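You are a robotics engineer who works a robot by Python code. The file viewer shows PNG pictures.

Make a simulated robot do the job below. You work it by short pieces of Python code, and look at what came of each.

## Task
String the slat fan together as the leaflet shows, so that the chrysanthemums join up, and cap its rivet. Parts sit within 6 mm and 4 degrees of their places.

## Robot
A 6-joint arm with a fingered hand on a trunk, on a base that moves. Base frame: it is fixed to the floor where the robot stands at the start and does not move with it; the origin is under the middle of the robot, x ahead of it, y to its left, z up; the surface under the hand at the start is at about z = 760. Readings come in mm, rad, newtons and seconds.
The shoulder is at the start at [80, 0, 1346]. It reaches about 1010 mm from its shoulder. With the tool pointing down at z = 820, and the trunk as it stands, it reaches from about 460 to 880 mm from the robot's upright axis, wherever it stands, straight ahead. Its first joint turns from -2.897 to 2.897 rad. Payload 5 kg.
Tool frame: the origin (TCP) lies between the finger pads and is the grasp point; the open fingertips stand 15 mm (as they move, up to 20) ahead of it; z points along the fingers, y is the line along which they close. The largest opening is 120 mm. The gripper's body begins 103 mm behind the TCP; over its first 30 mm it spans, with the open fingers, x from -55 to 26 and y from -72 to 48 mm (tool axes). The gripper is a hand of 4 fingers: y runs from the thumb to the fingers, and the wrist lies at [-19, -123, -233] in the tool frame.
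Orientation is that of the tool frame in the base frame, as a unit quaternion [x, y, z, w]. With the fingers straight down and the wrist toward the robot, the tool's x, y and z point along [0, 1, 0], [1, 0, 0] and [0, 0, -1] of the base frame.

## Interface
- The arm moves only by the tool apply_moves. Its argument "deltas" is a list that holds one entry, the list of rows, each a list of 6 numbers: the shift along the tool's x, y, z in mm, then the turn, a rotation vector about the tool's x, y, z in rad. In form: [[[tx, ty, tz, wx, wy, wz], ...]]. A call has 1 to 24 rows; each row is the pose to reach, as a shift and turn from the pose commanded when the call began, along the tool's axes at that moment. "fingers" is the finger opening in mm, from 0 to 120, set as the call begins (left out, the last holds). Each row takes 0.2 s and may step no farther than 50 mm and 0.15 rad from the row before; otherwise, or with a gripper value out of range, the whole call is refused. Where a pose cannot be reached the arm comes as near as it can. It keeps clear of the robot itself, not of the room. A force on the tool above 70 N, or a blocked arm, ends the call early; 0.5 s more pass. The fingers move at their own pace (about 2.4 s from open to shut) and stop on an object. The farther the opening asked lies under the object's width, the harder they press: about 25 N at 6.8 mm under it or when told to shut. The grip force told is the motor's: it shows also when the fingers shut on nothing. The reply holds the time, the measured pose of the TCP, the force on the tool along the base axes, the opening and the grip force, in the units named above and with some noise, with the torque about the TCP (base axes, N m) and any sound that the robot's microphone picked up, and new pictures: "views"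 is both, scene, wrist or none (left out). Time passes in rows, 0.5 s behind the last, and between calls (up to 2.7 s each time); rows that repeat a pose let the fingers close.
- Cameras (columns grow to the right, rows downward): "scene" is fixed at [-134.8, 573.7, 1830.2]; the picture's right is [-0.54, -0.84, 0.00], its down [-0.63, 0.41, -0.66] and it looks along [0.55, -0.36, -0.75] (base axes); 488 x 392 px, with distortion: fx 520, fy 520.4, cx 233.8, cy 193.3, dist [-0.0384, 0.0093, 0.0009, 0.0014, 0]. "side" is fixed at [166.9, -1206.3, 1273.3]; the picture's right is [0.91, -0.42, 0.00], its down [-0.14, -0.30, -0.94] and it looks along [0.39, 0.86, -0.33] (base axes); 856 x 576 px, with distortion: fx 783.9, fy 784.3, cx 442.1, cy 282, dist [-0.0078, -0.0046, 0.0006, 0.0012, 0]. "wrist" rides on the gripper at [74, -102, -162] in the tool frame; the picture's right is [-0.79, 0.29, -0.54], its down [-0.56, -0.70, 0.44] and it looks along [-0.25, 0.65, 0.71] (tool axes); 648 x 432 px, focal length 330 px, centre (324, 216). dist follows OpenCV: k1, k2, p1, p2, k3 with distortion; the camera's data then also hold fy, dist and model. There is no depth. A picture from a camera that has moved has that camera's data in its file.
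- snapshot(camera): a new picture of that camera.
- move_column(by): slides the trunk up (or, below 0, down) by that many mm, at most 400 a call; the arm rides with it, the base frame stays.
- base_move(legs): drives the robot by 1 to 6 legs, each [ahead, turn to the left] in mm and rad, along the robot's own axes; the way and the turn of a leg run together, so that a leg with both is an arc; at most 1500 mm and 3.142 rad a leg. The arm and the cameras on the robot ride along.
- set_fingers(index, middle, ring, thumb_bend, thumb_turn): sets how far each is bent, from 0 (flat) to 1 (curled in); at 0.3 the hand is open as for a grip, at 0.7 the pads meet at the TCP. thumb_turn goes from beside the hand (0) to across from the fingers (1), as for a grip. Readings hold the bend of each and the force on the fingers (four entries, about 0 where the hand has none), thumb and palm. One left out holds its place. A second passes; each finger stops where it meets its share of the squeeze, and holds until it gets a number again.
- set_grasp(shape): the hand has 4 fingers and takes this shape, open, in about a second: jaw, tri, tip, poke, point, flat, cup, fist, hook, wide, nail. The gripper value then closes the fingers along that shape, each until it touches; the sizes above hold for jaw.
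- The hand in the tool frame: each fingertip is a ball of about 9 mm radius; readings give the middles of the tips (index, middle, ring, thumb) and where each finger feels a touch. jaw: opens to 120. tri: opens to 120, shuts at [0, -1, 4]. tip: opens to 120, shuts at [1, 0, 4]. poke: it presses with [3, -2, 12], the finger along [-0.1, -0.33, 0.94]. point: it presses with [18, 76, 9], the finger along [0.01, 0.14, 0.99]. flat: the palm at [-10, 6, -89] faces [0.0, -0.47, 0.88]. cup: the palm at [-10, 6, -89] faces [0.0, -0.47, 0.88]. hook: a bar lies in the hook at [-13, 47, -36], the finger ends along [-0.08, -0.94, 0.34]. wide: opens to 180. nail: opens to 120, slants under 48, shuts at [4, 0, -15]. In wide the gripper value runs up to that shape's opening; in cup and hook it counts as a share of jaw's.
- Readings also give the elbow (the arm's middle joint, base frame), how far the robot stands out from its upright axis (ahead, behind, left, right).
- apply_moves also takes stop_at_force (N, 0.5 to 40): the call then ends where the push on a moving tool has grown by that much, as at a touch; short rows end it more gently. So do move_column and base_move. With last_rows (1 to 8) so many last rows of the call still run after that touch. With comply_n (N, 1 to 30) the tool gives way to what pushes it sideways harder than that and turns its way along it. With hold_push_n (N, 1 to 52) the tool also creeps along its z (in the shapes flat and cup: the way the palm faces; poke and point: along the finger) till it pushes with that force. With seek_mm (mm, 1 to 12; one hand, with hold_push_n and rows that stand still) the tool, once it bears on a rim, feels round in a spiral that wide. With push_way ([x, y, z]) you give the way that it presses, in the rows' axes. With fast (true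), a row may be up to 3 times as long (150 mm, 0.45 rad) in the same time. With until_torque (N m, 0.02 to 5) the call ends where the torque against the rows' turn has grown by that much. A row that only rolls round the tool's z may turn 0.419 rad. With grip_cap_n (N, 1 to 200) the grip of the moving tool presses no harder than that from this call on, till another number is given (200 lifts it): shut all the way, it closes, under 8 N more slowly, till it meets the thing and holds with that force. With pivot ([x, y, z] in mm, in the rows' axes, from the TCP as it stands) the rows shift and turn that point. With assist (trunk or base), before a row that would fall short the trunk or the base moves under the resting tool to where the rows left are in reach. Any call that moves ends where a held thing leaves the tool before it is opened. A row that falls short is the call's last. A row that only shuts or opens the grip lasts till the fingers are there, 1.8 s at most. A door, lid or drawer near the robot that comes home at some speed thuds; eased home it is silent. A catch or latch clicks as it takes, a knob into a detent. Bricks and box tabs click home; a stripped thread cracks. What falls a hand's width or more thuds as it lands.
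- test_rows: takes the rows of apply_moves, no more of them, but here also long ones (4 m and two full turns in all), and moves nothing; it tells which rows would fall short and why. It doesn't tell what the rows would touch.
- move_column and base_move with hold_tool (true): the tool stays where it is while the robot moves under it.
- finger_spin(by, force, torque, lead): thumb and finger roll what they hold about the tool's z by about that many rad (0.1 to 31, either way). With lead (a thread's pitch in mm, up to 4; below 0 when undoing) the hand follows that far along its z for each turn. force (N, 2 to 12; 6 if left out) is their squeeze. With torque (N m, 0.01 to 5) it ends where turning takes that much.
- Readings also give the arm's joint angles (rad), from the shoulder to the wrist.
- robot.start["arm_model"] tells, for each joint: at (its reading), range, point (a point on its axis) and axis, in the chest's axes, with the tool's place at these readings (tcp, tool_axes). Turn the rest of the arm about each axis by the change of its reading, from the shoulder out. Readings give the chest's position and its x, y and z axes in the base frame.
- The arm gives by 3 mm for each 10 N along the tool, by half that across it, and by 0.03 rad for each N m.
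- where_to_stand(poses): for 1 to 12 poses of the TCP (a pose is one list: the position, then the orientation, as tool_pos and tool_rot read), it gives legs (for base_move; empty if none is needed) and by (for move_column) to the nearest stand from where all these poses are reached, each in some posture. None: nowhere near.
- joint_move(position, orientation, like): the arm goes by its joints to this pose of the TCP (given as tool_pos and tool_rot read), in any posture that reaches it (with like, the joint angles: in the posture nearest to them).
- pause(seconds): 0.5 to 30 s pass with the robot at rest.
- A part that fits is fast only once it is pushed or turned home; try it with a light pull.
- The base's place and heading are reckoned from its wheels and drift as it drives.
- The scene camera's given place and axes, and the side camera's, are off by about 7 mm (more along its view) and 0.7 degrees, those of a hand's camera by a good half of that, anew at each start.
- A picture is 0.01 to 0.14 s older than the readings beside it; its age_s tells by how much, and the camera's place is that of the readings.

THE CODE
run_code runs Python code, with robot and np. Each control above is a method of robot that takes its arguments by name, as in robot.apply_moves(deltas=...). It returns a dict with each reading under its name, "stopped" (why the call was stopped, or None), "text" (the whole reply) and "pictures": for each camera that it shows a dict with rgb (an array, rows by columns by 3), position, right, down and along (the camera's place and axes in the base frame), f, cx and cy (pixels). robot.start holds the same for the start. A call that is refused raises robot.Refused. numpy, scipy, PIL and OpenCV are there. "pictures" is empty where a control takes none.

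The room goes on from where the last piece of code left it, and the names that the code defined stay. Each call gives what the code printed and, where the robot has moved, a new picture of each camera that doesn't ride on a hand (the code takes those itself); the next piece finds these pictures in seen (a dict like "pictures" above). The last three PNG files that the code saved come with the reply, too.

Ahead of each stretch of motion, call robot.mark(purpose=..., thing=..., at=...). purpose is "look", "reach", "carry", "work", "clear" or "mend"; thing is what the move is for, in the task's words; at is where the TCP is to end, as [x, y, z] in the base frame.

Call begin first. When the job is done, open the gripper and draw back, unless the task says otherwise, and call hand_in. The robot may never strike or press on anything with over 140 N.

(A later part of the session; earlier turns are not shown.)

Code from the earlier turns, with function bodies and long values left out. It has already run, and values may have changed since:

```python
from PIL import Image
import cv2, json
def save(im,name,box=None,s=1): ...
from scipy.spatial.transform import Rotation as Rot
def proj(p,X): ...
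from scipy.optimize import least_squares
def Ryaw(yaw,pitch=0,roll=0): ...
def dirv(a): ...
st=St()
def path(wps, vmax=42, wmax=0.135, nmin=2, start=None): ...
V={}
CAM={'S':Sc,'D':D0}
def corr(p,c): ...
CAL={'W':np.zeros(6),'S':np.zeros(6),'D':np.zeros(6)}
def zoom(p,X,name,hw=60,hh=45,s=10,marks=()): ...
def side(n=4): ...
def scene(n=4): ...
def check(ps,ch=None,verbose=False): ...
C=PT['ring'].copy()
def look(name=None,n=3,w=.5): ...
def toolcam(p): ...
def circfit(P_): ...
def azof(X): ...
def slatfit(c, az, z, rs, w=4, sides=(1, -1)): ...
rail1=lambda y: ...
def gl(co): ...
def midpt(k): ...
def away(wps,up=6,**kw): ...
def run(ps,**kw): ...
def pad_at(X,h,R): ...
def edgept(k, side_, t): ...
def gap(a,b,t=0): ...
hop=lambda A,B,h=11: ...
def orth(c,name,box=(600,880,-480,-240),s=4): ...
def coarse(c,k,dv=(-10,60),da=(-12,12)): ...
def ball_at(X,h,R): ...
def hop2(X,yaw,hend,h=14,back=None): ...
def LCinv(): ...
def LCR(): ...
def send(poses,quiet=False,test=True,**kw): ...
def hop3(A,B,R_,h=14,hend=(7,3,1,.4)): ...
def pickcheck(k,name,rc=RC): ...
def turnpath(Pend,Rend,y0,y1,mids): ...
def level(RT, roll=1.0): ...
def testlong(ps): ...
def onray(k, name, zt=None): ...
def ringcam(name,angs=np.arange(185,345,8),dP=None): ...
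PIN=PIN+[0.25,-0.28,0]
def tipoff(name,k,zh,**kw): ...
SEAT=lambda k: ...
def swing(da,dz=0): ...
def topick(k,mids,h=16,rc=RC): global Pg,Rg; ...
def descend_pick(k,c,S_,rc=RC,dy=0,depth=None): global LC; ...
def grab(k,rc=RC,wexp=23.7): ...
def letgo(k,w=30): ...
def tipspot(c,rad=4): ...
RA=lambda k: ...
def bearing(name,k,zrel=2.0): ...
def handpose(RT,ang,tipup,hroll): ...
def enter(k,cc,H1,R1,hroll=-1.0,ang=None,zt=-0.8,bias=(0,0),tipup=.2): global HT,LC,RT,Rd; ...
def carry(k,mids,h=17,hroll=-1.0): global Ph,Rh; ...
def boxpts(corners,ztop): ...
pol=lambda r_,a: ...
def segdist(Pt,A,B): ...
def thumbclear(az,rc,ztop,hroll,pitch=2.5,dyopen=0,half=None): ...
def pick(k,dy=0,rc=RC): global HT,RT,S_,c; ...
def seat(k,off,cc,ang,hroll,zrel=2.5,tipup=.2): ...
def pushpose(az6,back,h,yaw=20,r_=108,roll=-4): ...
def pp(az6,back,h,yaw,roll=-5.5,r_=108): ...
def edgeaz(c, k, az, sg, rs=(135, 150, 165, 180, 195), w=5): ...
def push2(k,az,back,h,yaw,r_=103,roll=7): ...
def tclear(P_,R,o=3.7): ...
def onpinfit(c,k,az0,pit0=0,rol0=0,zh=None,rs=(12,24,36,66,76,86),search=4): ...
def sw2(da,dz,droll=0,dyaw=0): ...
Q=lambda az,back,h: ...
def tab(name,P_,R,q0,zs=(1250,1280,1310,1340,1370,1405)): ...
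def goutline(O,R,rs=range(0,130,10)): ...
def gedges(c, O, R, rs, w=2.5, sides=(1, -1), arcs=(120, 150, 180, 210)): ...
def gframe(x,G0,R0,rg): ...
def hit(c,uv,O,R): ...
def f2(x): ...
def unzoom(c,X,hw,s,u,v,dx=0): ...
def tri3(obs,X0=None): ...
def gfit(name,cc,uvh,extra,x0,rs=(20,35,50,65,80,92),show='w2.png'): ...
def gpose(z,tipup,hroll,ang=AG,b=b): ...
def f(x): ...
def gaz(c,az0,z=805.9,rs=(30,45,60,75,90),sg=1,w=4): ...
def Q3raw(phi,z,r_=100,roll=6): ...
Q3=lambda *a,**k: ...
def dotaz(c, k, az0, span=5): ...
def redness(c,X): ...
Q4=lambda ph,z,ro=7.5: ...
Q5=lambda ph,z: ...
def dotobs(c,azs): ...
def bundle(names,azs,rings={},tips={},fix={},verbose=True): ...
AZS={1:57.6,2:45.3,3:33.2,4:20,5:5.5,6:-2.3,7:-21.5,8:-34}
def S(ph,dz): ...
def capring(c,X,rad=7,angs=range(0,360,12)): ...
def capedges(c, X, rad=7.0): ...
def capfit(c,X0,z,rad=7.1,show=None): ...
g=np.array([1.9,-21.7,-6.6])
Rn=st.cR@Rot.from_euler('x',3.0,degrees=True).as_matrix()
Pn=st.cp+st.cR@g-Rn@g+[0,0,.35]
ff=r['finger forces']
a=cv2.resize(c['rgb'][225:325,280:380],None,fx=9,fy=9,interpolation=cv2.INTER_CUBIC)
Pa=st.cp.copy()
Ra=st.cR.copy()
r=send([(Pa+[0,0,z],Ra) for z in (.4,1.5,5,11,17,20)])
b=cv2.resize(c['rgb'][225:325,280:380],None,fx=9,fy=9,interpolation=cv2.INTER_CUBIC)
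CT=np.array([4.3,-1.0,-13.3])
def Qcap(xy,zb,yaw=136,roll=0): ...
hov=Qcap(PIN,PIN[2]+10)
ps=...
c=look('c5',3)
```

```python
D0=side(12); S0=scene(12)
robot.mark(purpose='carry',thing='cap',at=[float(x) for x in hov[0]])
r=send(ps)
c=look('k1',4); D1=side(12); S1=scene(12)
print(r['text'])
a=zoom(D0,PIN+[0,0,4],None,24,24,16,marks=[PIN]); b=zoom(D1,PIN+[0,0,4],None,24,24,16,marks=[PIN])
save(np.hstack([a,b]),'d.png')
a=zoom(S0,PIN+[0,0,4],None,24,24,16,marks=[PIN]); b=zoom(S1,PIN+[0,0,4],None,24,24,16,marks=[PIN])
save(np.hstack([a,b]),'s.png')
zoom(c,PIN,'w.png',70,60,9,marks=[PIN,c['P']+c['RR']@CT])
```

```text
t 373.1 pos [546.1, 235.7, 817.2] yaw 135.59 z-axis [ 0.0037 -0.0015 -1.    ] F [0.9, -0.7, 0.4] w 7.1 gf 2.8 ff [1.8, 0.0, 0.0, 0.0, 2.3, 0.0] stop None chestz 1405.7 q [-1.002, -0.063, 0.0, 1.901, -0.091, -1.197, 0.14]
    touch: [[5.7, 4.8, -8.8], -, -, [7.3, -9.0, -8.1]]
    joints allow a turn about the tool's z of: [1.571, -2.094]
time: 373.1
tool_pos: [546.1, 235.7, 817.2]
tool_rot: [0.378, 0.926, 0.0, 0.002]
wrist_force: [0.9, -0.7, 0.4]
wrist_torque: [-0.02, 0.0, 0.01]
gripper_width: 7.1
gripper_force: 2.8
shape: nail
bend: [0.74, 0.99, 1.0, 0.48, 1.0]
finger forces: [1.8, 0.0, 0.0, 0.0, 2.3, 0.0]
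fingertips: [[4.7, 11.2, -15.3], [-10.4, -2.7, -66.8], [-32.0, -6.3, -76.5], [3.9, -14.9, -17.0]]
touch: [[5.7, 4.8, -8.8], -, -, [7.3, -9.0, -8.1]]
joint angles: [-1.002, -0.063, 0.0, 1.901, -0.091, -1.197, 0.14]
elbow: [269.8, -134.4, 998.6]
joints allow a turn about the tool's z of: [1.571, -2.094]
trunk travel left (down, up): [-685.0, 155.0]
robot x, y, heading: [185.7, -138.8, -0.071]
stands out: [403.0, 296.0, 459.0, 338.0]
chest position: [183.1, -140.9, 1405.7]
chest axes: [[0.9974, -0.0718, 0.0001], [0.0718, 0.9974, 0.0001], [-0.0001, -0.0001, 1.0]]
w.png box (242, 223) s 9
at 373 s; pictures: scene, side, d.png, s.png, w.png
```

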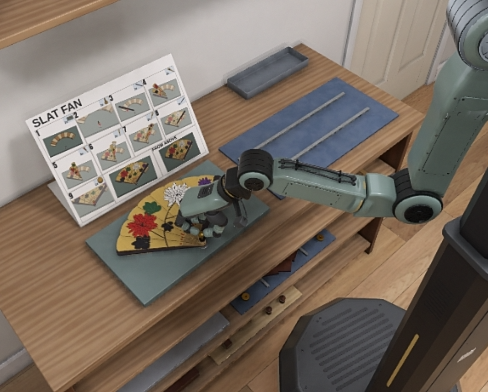

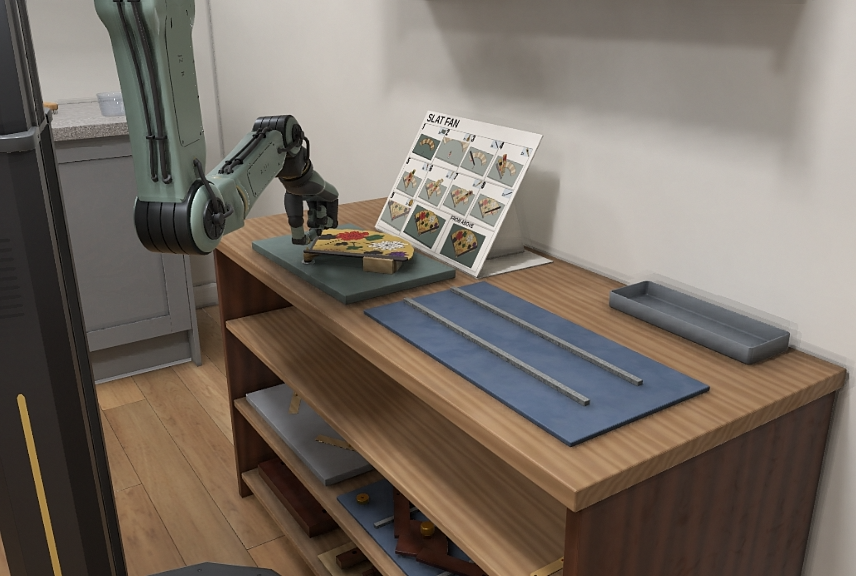

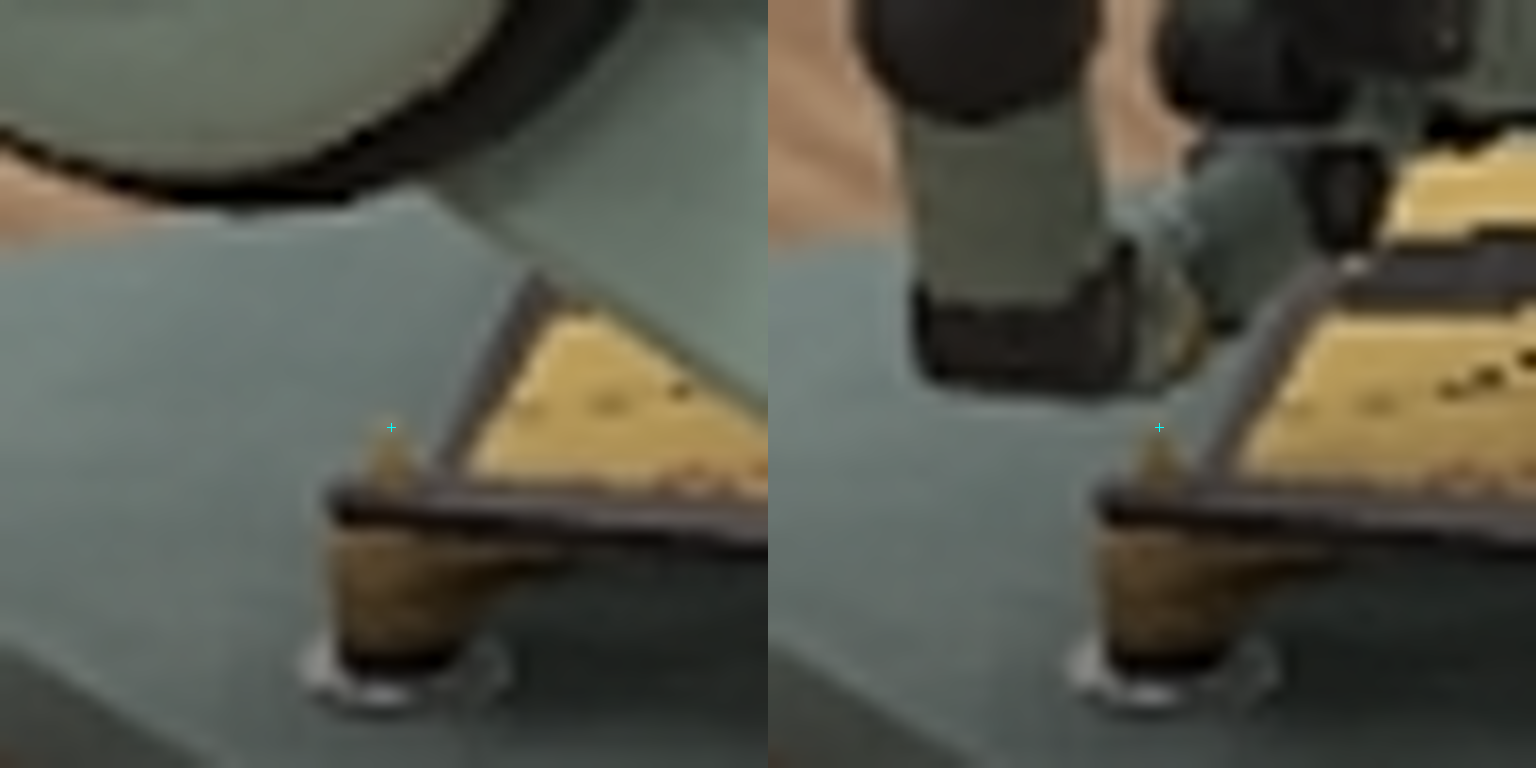

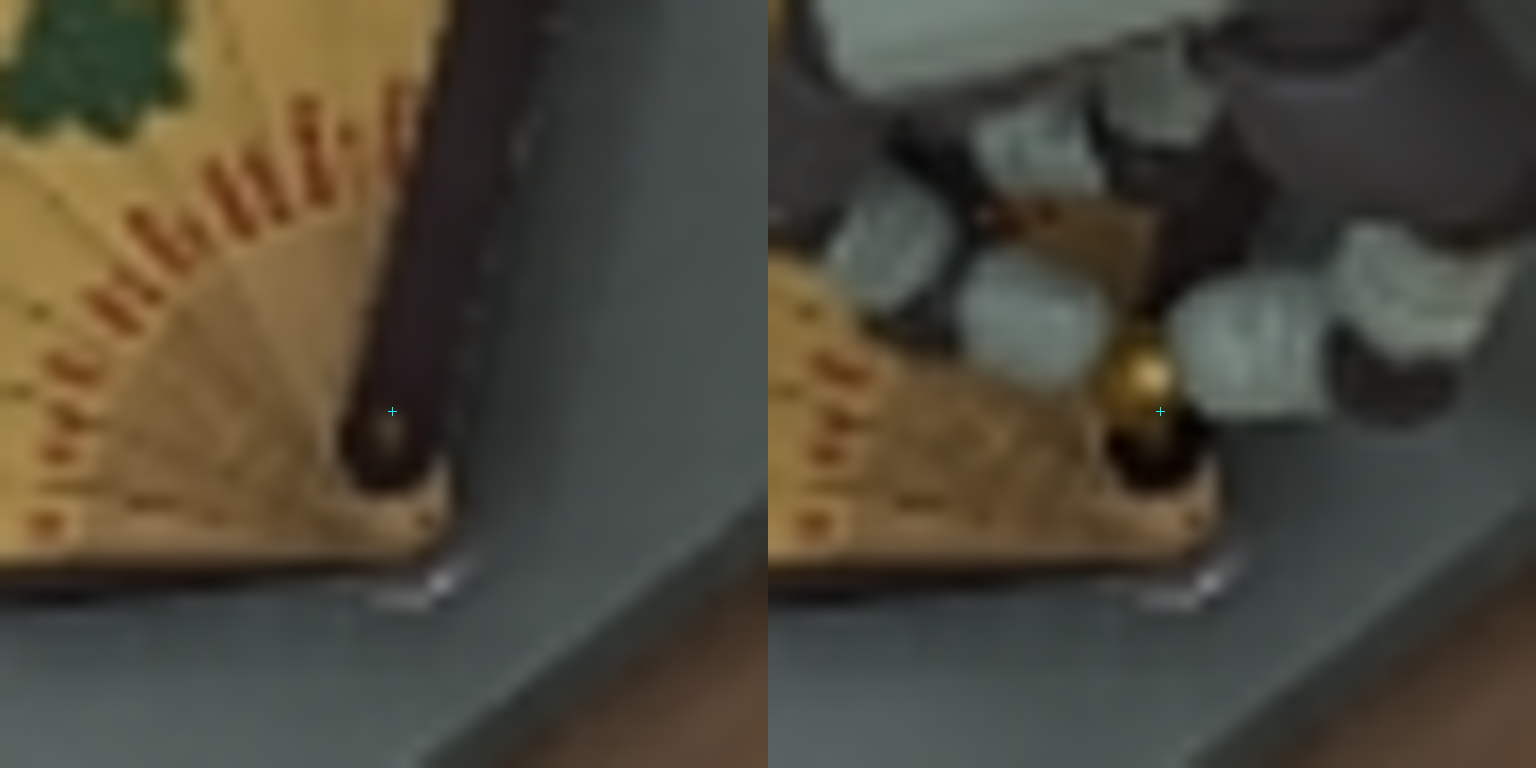

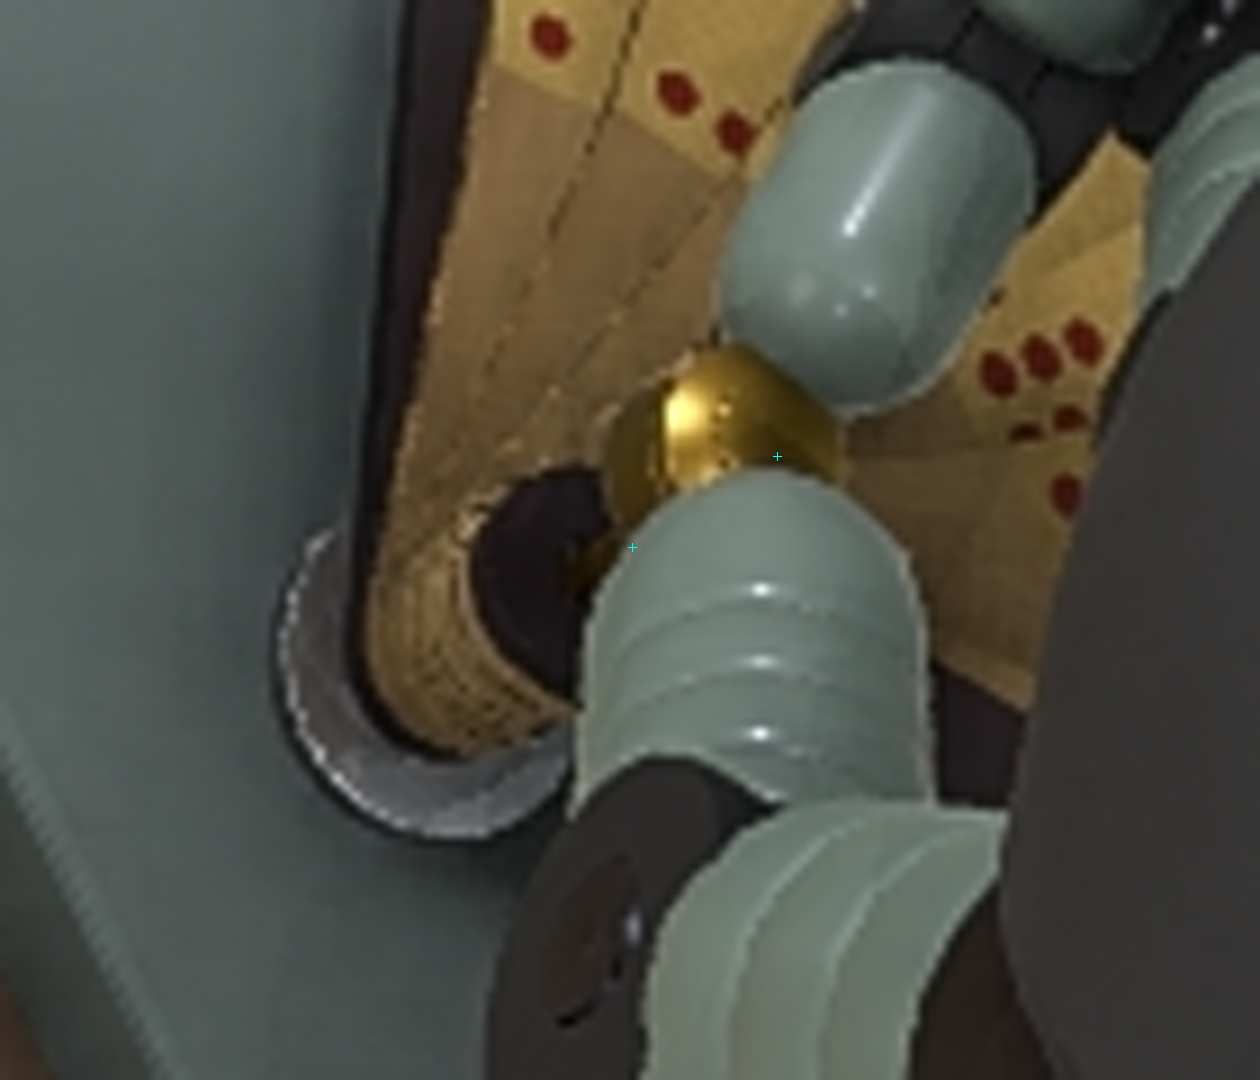

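```python
c5=corr(CAM['c5'],CAL['W']); k1=corr(CAM['k1'],CAL['W'])
box=(296,248,356,300)
a=cv2.resize(V['c5']['rgb'][box[1]:box[3],box[0]:box[2]],None,fx=16,fy=16,interpolation=cv2.INTER_CUBIC)
b=cv2.resize(V['k1']['rgb'][box[1]:box[3],box[0]:box[2]],None,fx=16,fy=16,interpolation=cv2.INTER_CUBIC)
def ringpts(c,Xt,ax=np.array([0,0,1.]),h=(0,7.9),rad=7.1):
    e1=np.cross([0,1,0],ax); e1/=np.linalg.norm(e1); e2=np.cross(ax,e1)
    return [c['P']+c['RR']@(Xt+hh*ax+rad*(np.cos(t)*e1+np.sin(t)*e2)) for hh in h for t in np.radians(np.arange(0,360,15))]
def draw(im,c,pts,box,s,col=(0,255,255)):
    im=im.copy()
    for m in pts:
        u=(proj(c,m)-box[:2]+.5)*s-.5; cv2.circle(im,tuple(int(round(x)) for x in u),2,col,-1)
    return im
save(np.hstack([a,b]),'w.png')
save(np.hstack([draw(a,c5,ringpts(c5,CT),box,16),draw(b,k1,ringpts(k1,CT+[0,0,4]),box,16)]),'w2.png')
print(k1['P'],CAM['k1']['raw'][0],st.cp,st.p)
```

```text
[546.00299063 235.38198736 816.21112869] [546.97721069 235.4735846  814.24950559] [543.86053174 234.5627676  818.1566323 ] [546.1 235.7 817.2]
at 373 s; pictures: w.png, w2.png
```

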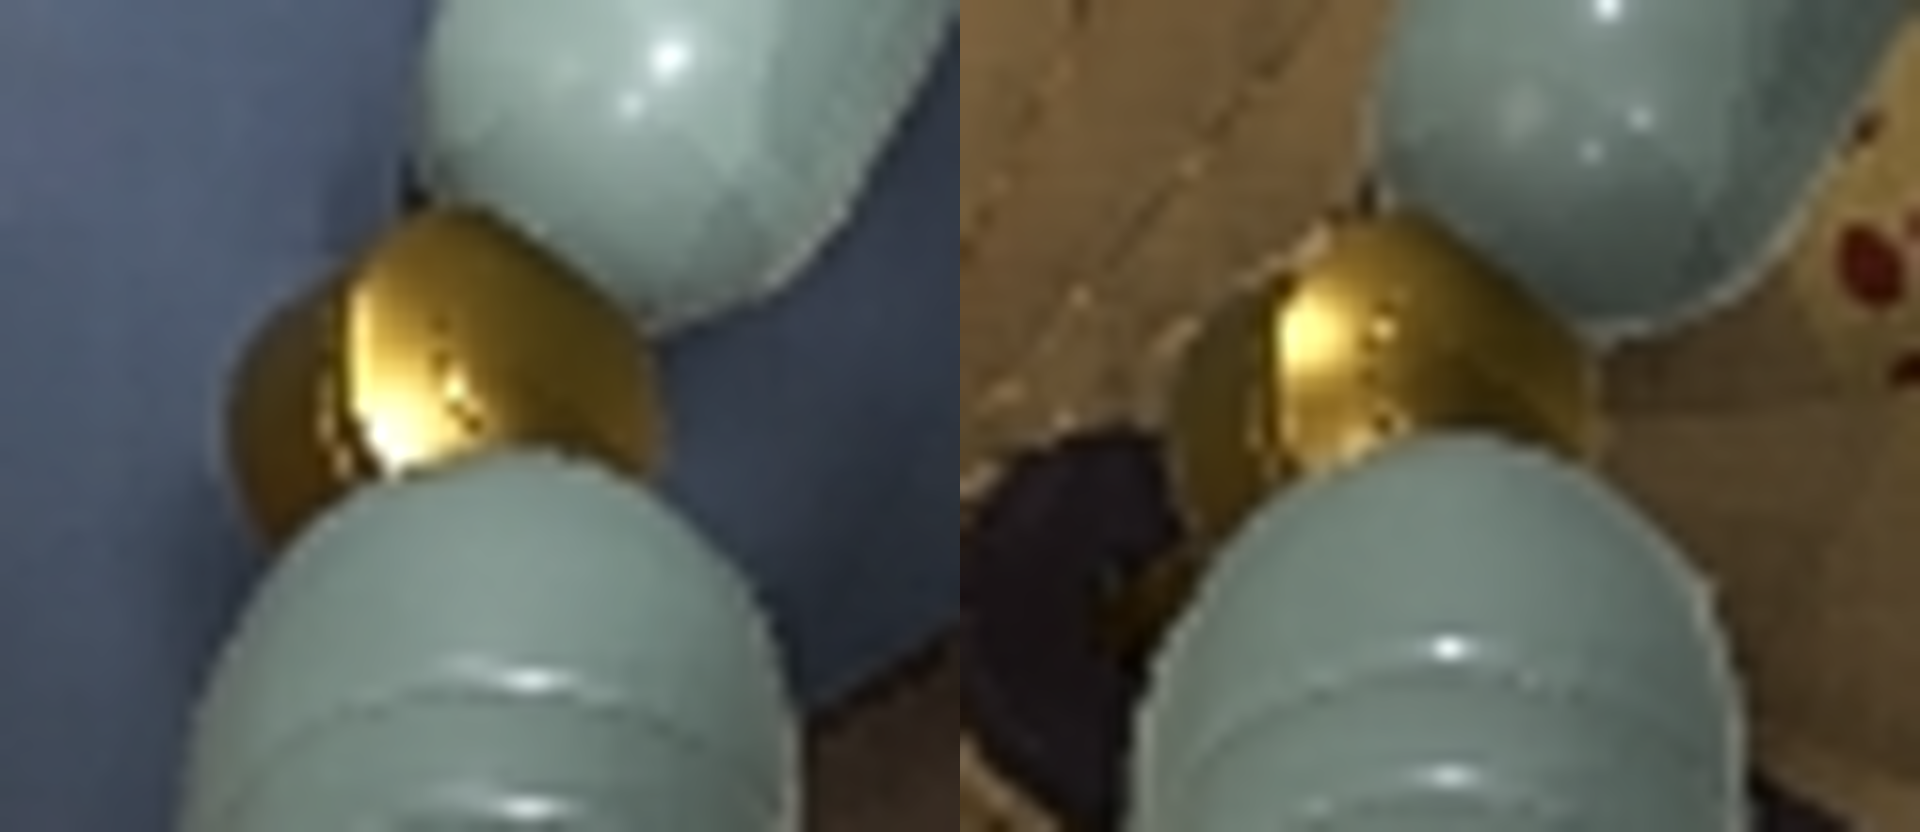

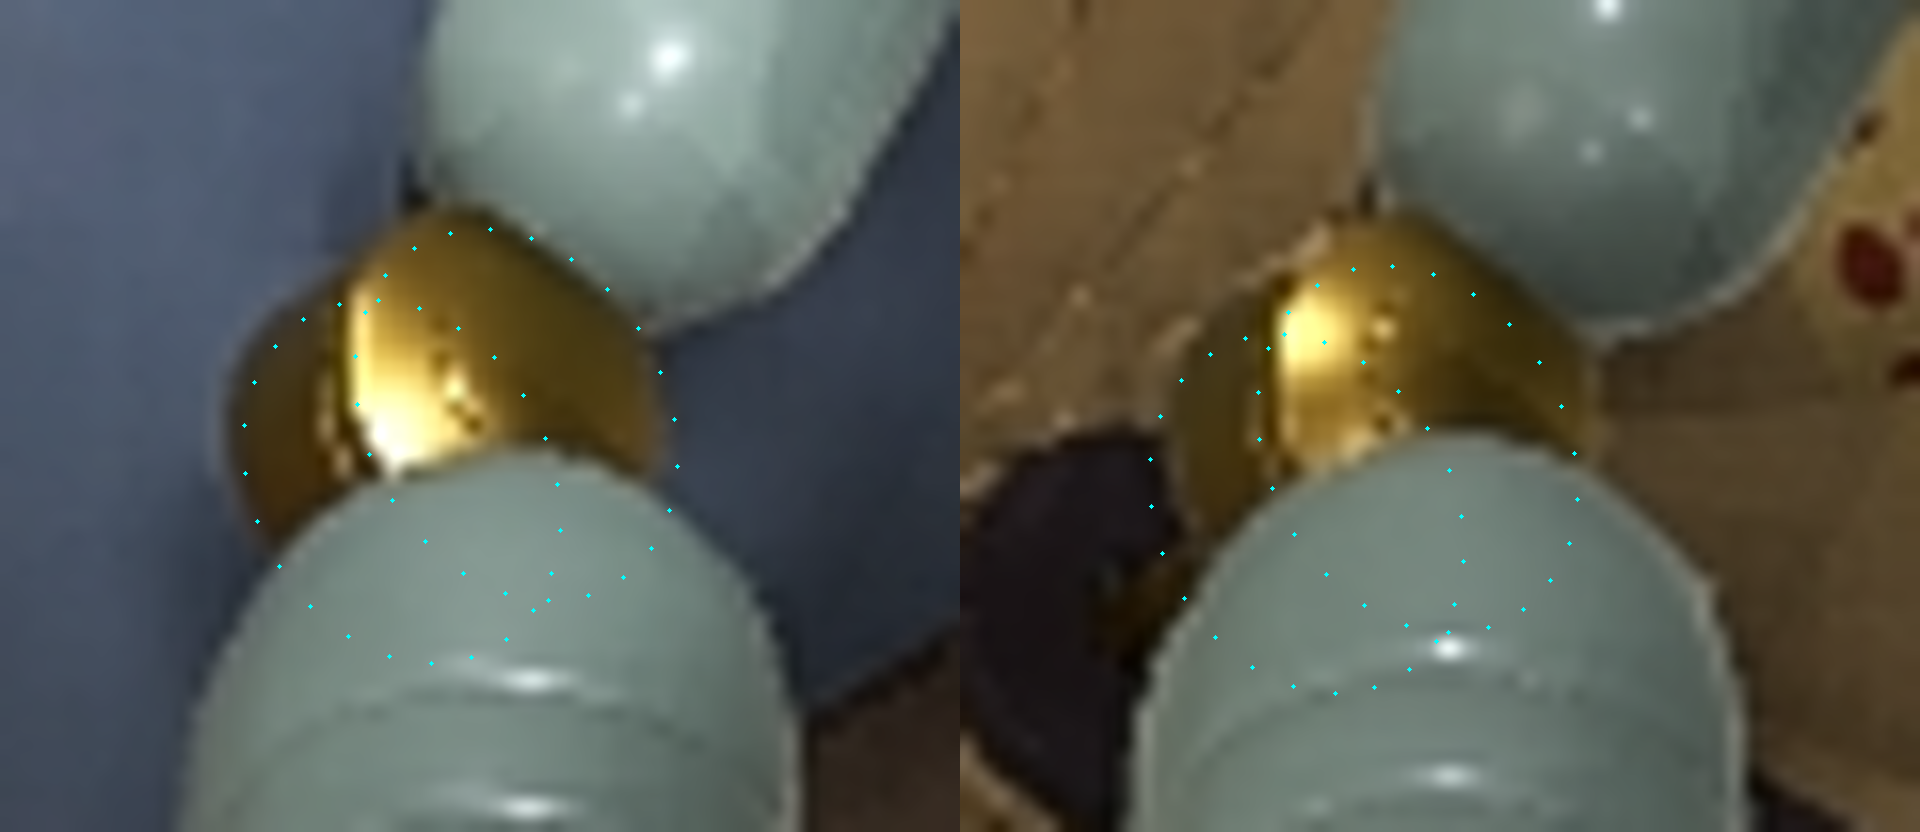

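```python
print(AZS)
az,off,dz,cs=bundle(['k1'],AZS,rings={'k1':np.arange(110,230,8)})
cb=cs['k1']; cr=ringcam('k1',np.arange(110,230,8))
for c in (k1,cr,cb):
    print('P',c['P'].round(2),'pin in tool',(c['RR'].T@(PIN-c['P'])).round(2))
hub=[np.r_[PIN[:2],806.5]+8*dirv(a) for a in range(0,360,20)]
ring=[C+13.15*dirv(a) for a in range(0,360,20)]
zoom(cb,PIN-[0,0,8],'w.png',45,40,14,marks=hub+ring+[PIN,np.r_[PIN[:2],806.5]])
```

```text
{1: 57.6, 2: 45.3, 3: 31, 4: 18.5, 5: 5.5, 6: -7.8, 7: -21.5, 8: -34}
cost 6.7 dz 0.57 {'k1': 5}
az (to r=150) {1: 57.6, 2: 45.2, 3: 31.0, 4: 18.5, 5: 5.3, 6: -7.8, 7: -21.5, 8: -34.0} sd [5.   0.48 5.   5.   0.41 5.   5.   5.  ]
   k1 [-0.73  0.28 -1.02 -0.35  0.47 -0.  ]
P [546.   235.38 816.21] pin in tool [ 5.26 -3.11  2.43]
P [545.01 235.61 815.73] pin in tool [ 4.4  -2.58  1.95]
P [545.28 235.67 815.19] pin in tool [ 4.54 -2.81  1.42]
w.png box (262, 247) s 14
at 373 s; pictures: w.png
```

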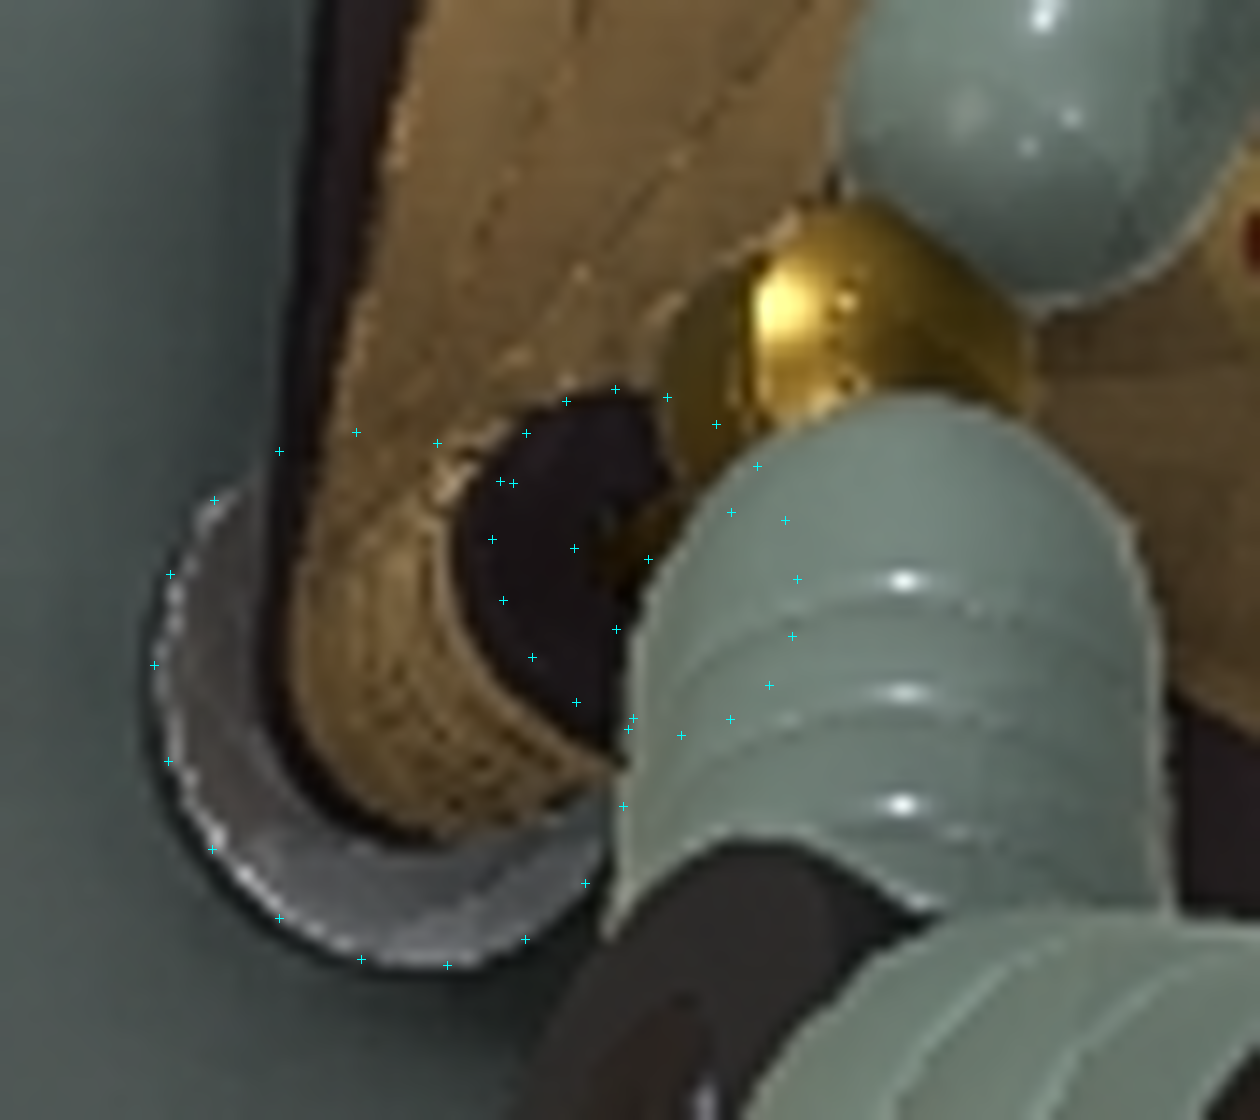

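```python
tc=toolcam(CAM['k1'])
def uz(pts,box=(296,248),s=16): return np.array(box)+(np.array(pts,float)+.5)/s-.5
def capmodel(top,bot,y0,sy=.7,z0=-12.5,sz=1.5,H=7.9,rad=7.1):
    def circ(x,h):
        ax=np.array([np.sin(x[3]/57.3),np.sin(x[4]/57.3),1]); ax/=np.linalg.norm(ax)
        e1=np.cross([0,1,0],ax); e1/=np.linalg.norm(e1); e2=np.cross(ax,e1); t=np.radians(np.arange(0,360,1))
        return x[:3]+h*ax+x[5]*(np.cos(t)[:,None]*e1+np.sin(t)[:,None]*e2),ax
    def f(x):
        res=[]
        for pts,h in ((top,0),(bot,H)):
            uv=proj(tc,circ(x,h)[0]); cen=uv.mean(0)
            for q in pts:
                i=np.argmin(np.linalg.norm(uv-q,axis=1)); tg=uv[(i+1)%360]-uv[i-1]; n=np.array([tg[1],-tg[0]])/np.linalg.norm(tg)
                res.append(n@(q-uv[i])/.4)
        return np.r_[res,(x[1]-y0)/sy,(x[2]-z0)/sz,x[3]/8,x[4]/8,(x[5]-rad)/.15]
    s=least_squares(f,[5,y0,z0,0,0,rad],diff_step=1e-3,x_scale=[1,1,1,5,5,.2]); x=s.x; ax=circ(x,0)[1]
    print('fit',x.round(2),'cost %.1f'%s.cost,'bottom centre',(x[:3]+H*ax).round(2)); return x,ax
top5=uz([(354,280),(400,228),(450,205),(500,220),(560,262),(640,335),(662,400),(660,470),(345,330),(350,400),(380,470)])
bot5=uz([(300,290),(255,335),(228,400),(232,480),(268,550)])
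top1=uz([(322,280),(370,232),(430,210),(480,225),(545,272),(620,340),(642,400),(640,470),(313,330),(315,400),(332,460)])
bot1=uz([(280,290),(235,335),(212,400),(215,480),(240,548)])
x5,ax5=capmodel(top5,bot5,-.85,z0=-13.5)
x1,ax1=capmodel(top1,bot1,-1.9,z0=-12)
pts=ringpts(cb,x1[:3],ax1)
box=np.array(box)
save(draw(b,cb,pts,box,16),'w2.png')
# scene: the cap outline as predicted
def drawz(p,X,hw,s,pts,col=(0,255,255)):
    im=zoom(p,X,None,hw,hw,s); o=np.round(proj(p,X)).astype(int)-hw
    return draw(im,p,pts,o,s,col)
a_=drawz(S0,PIN,12,36,hub+[PIN]+ring); b_=drawz(S1,PIN,12,36,pts+hub[:0])
save(np.hstack([a_,b_]),'s.png')
a_=drawz(D0,PIN,12,36,hub+[PIN]+ring); b_=drawz(D1,PIN,12,36,pts+hub[:0])
save(np.hstack([a_,b_]),'d.png')
```

```text
fit [  5.23  -0.79 -13.65   0.89  -2.8    7.13] cost 4.0 bottom centre [ 5.35 -1.18 -5.76]
fit [  6.02  -1.34 -13.21  -1.63   0.52   7.1 ] cost 7.0 bottom centre [ 5.8  -1.27 -5.31]
at 373 s; pictures: w2.png, s.png, d.png
```

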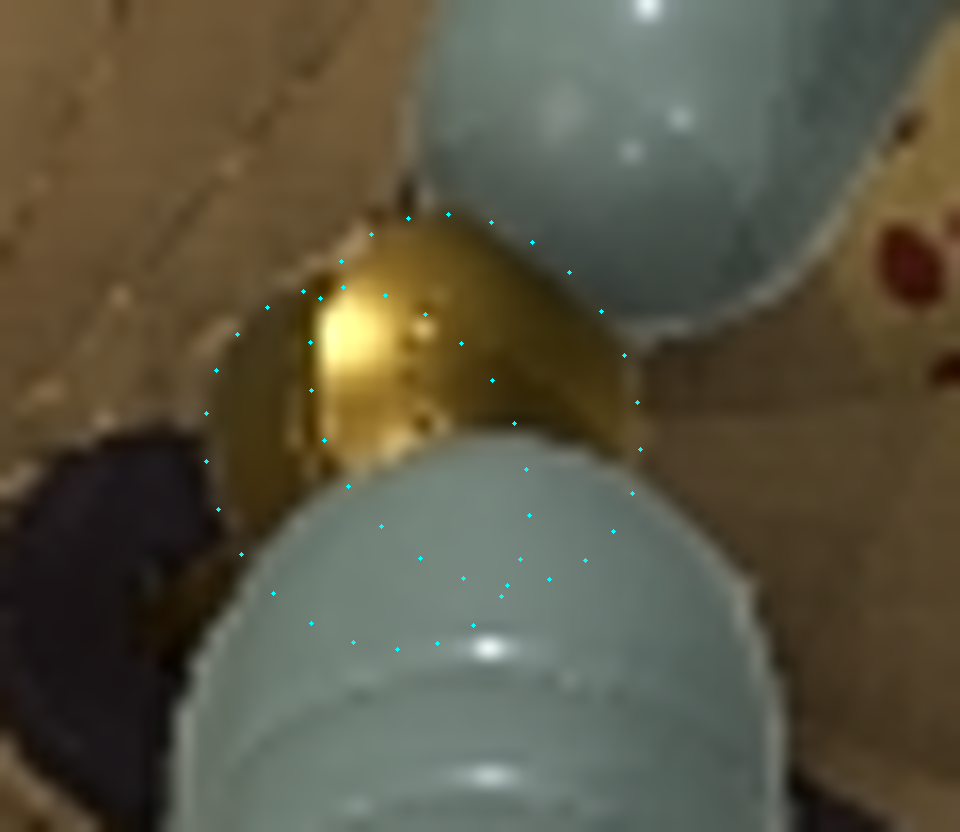

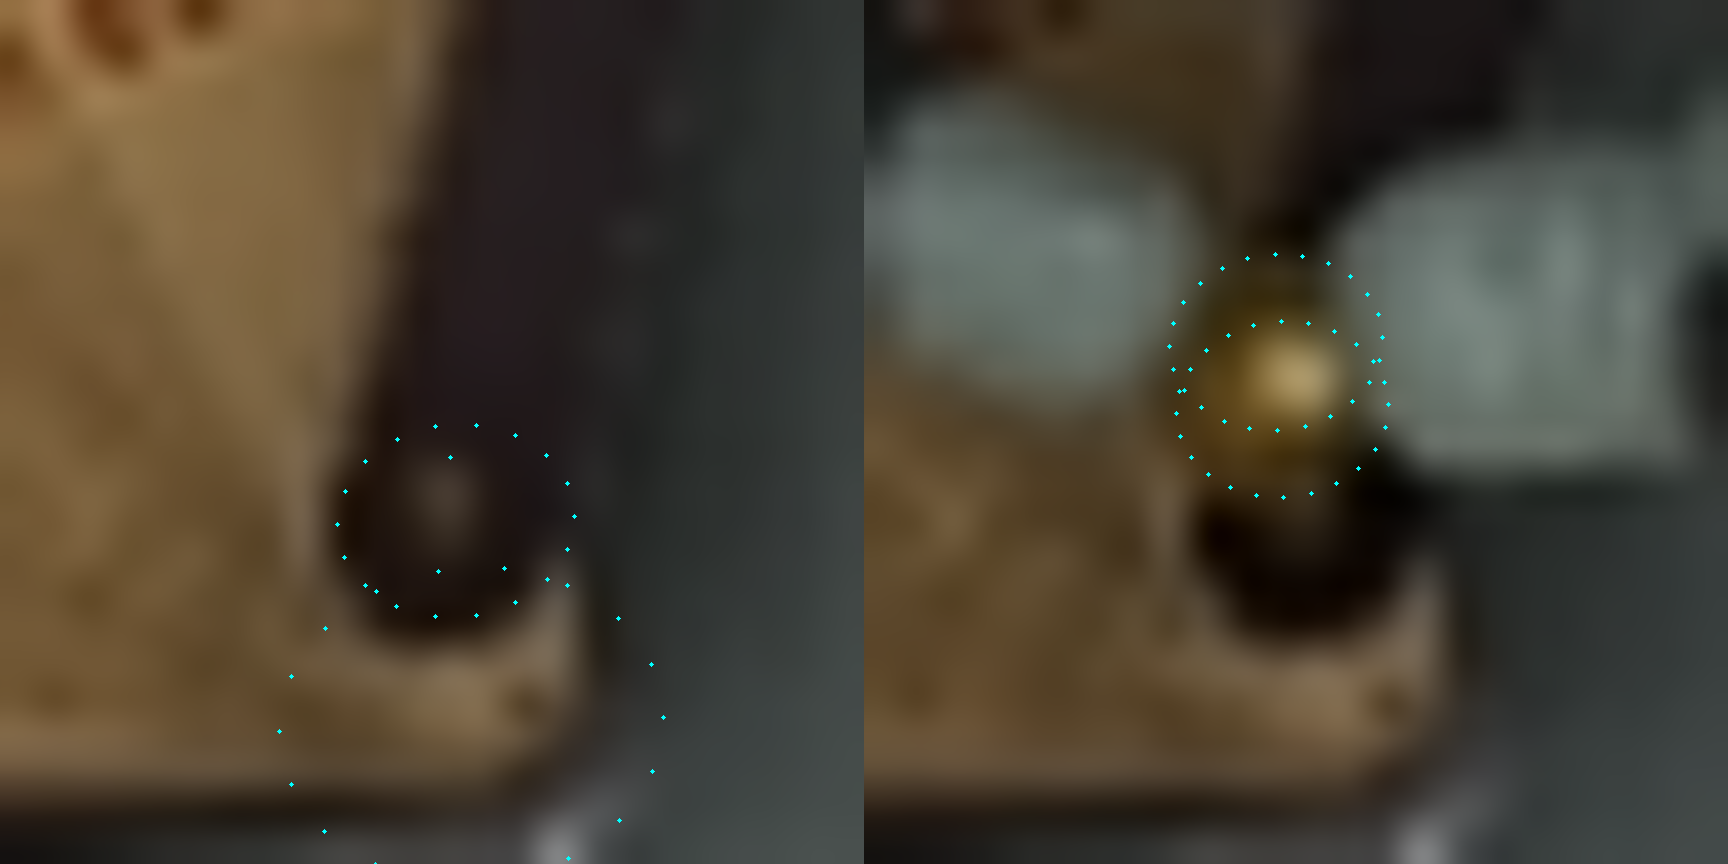

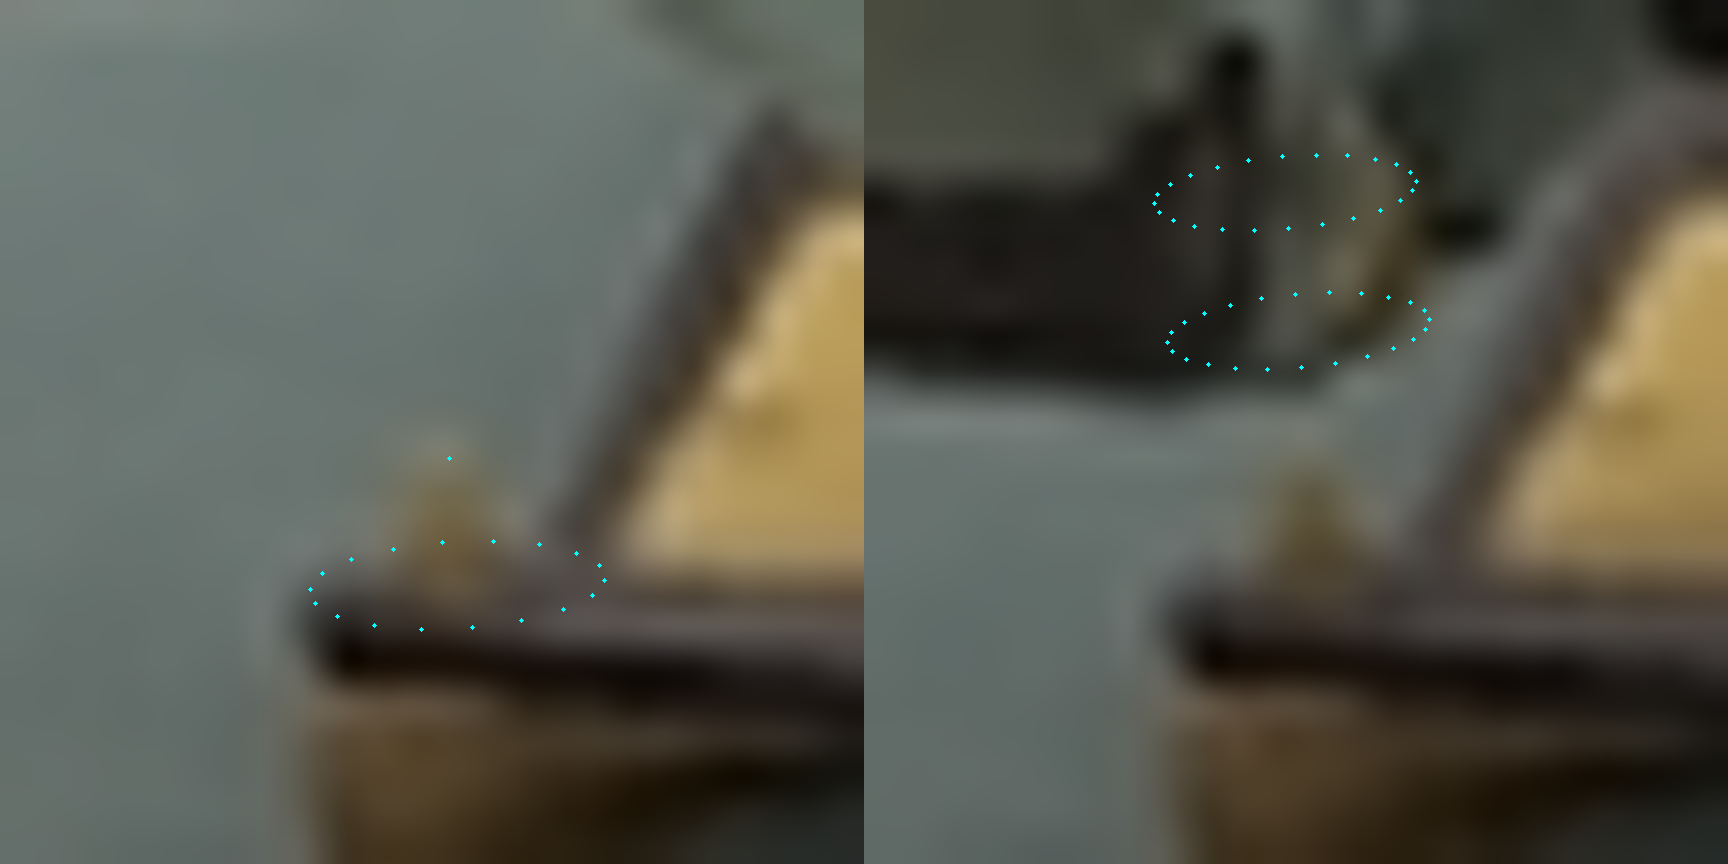

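```python
Bt=np.array([5.8,-1.27,-5.31])
B=cb['P']+cb['RR']@Bt; print('cap bottom',B.round(2))
d=np.r_[PIN[:2]-B[:2],-4.6]; print(d)
robot.mark(purpose='carry',thing='cap',at=[float(x) for x in cb['P']+d])
p0=st.cp.copy()
r=send([(p0+d*[.7,.7,.4],st.cR),(p0+d,st.cR)])
def capview(name):
    global tc
    look(name,5); az,off,dz,cs=bundle([name],AZS,rings={name:np.arange(110,230,8)},verbose=False); c=cs[name]
    print('P',c['P'].round(2),'pin in tool',(c['RR'].T@(PIN-c['P'])).round(2),'fused',(CAM[name]['RR'].T@(PIN-CAM[name]['P'])).round(2))
    pts=ringpts(c,x1[:3],ax1); bx=np.array([280,244]); s=16
    im=cv2.resize(V[name]['rgb'][244:310,280:356],None,fx=s,fy=s,interpolation=cv2.INTER_CUBIC)
    save(draw(draw(im,c,pts,bx,s),c,hub+ring+[PIN],bx,s,(255,0,255)),'w.png')
    S=scene(12); D=side(12)
    save(np.vstack([np.hstack([zoom(S,PIN,None,12,12,28),drawz(S,PIN,12,28,pts)]),np.hstack([zoom(D,PIN,None,12,12,28),drawz(D,PIN,12,28,pts)])]),'s.png')
    return c
cb=capview('k2')
print(r['fingertips'])
```

```text
cap bottom [540.23 238.82 820.48]
[-0.15482033 -1.99389994 -4.6       ]
t 374.0 pos [546.4, 232.6, 809.7] yaw 135.59 z-axis [ 1.9e-03 -8.0e-04 -1.0e+00] F [0.5, 0.1, -0.2] w 7.2 gf 3.0 ff [2.2, 0.1, 0.0, 0.0, 2.7, 0.0] stop None chestz 1405.6 q [-0.995, -0.068, 0.0, 1.89, -0.084, -1.182, 0.133]
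    touch: [[6.3, 5.2, -8.3], -, -, [7.0, -9.2, -8.0]]
    joints allow a turn about the tool's z of: [1.571, -2.094]
P [545.94 233.94 810.3 ] pin in tool [ 6.21 -2.02 -3.47] fused [ 7.11 -1.46 -2.97]
[[4.7, 11.2, -15.3], [-10.7, -3.9, -63.5], [-33.2, -7.1, -73.4], [3.9, -14.9, -17.0]]
at 374 s; pictures: scene, side, w.png, s.png
```

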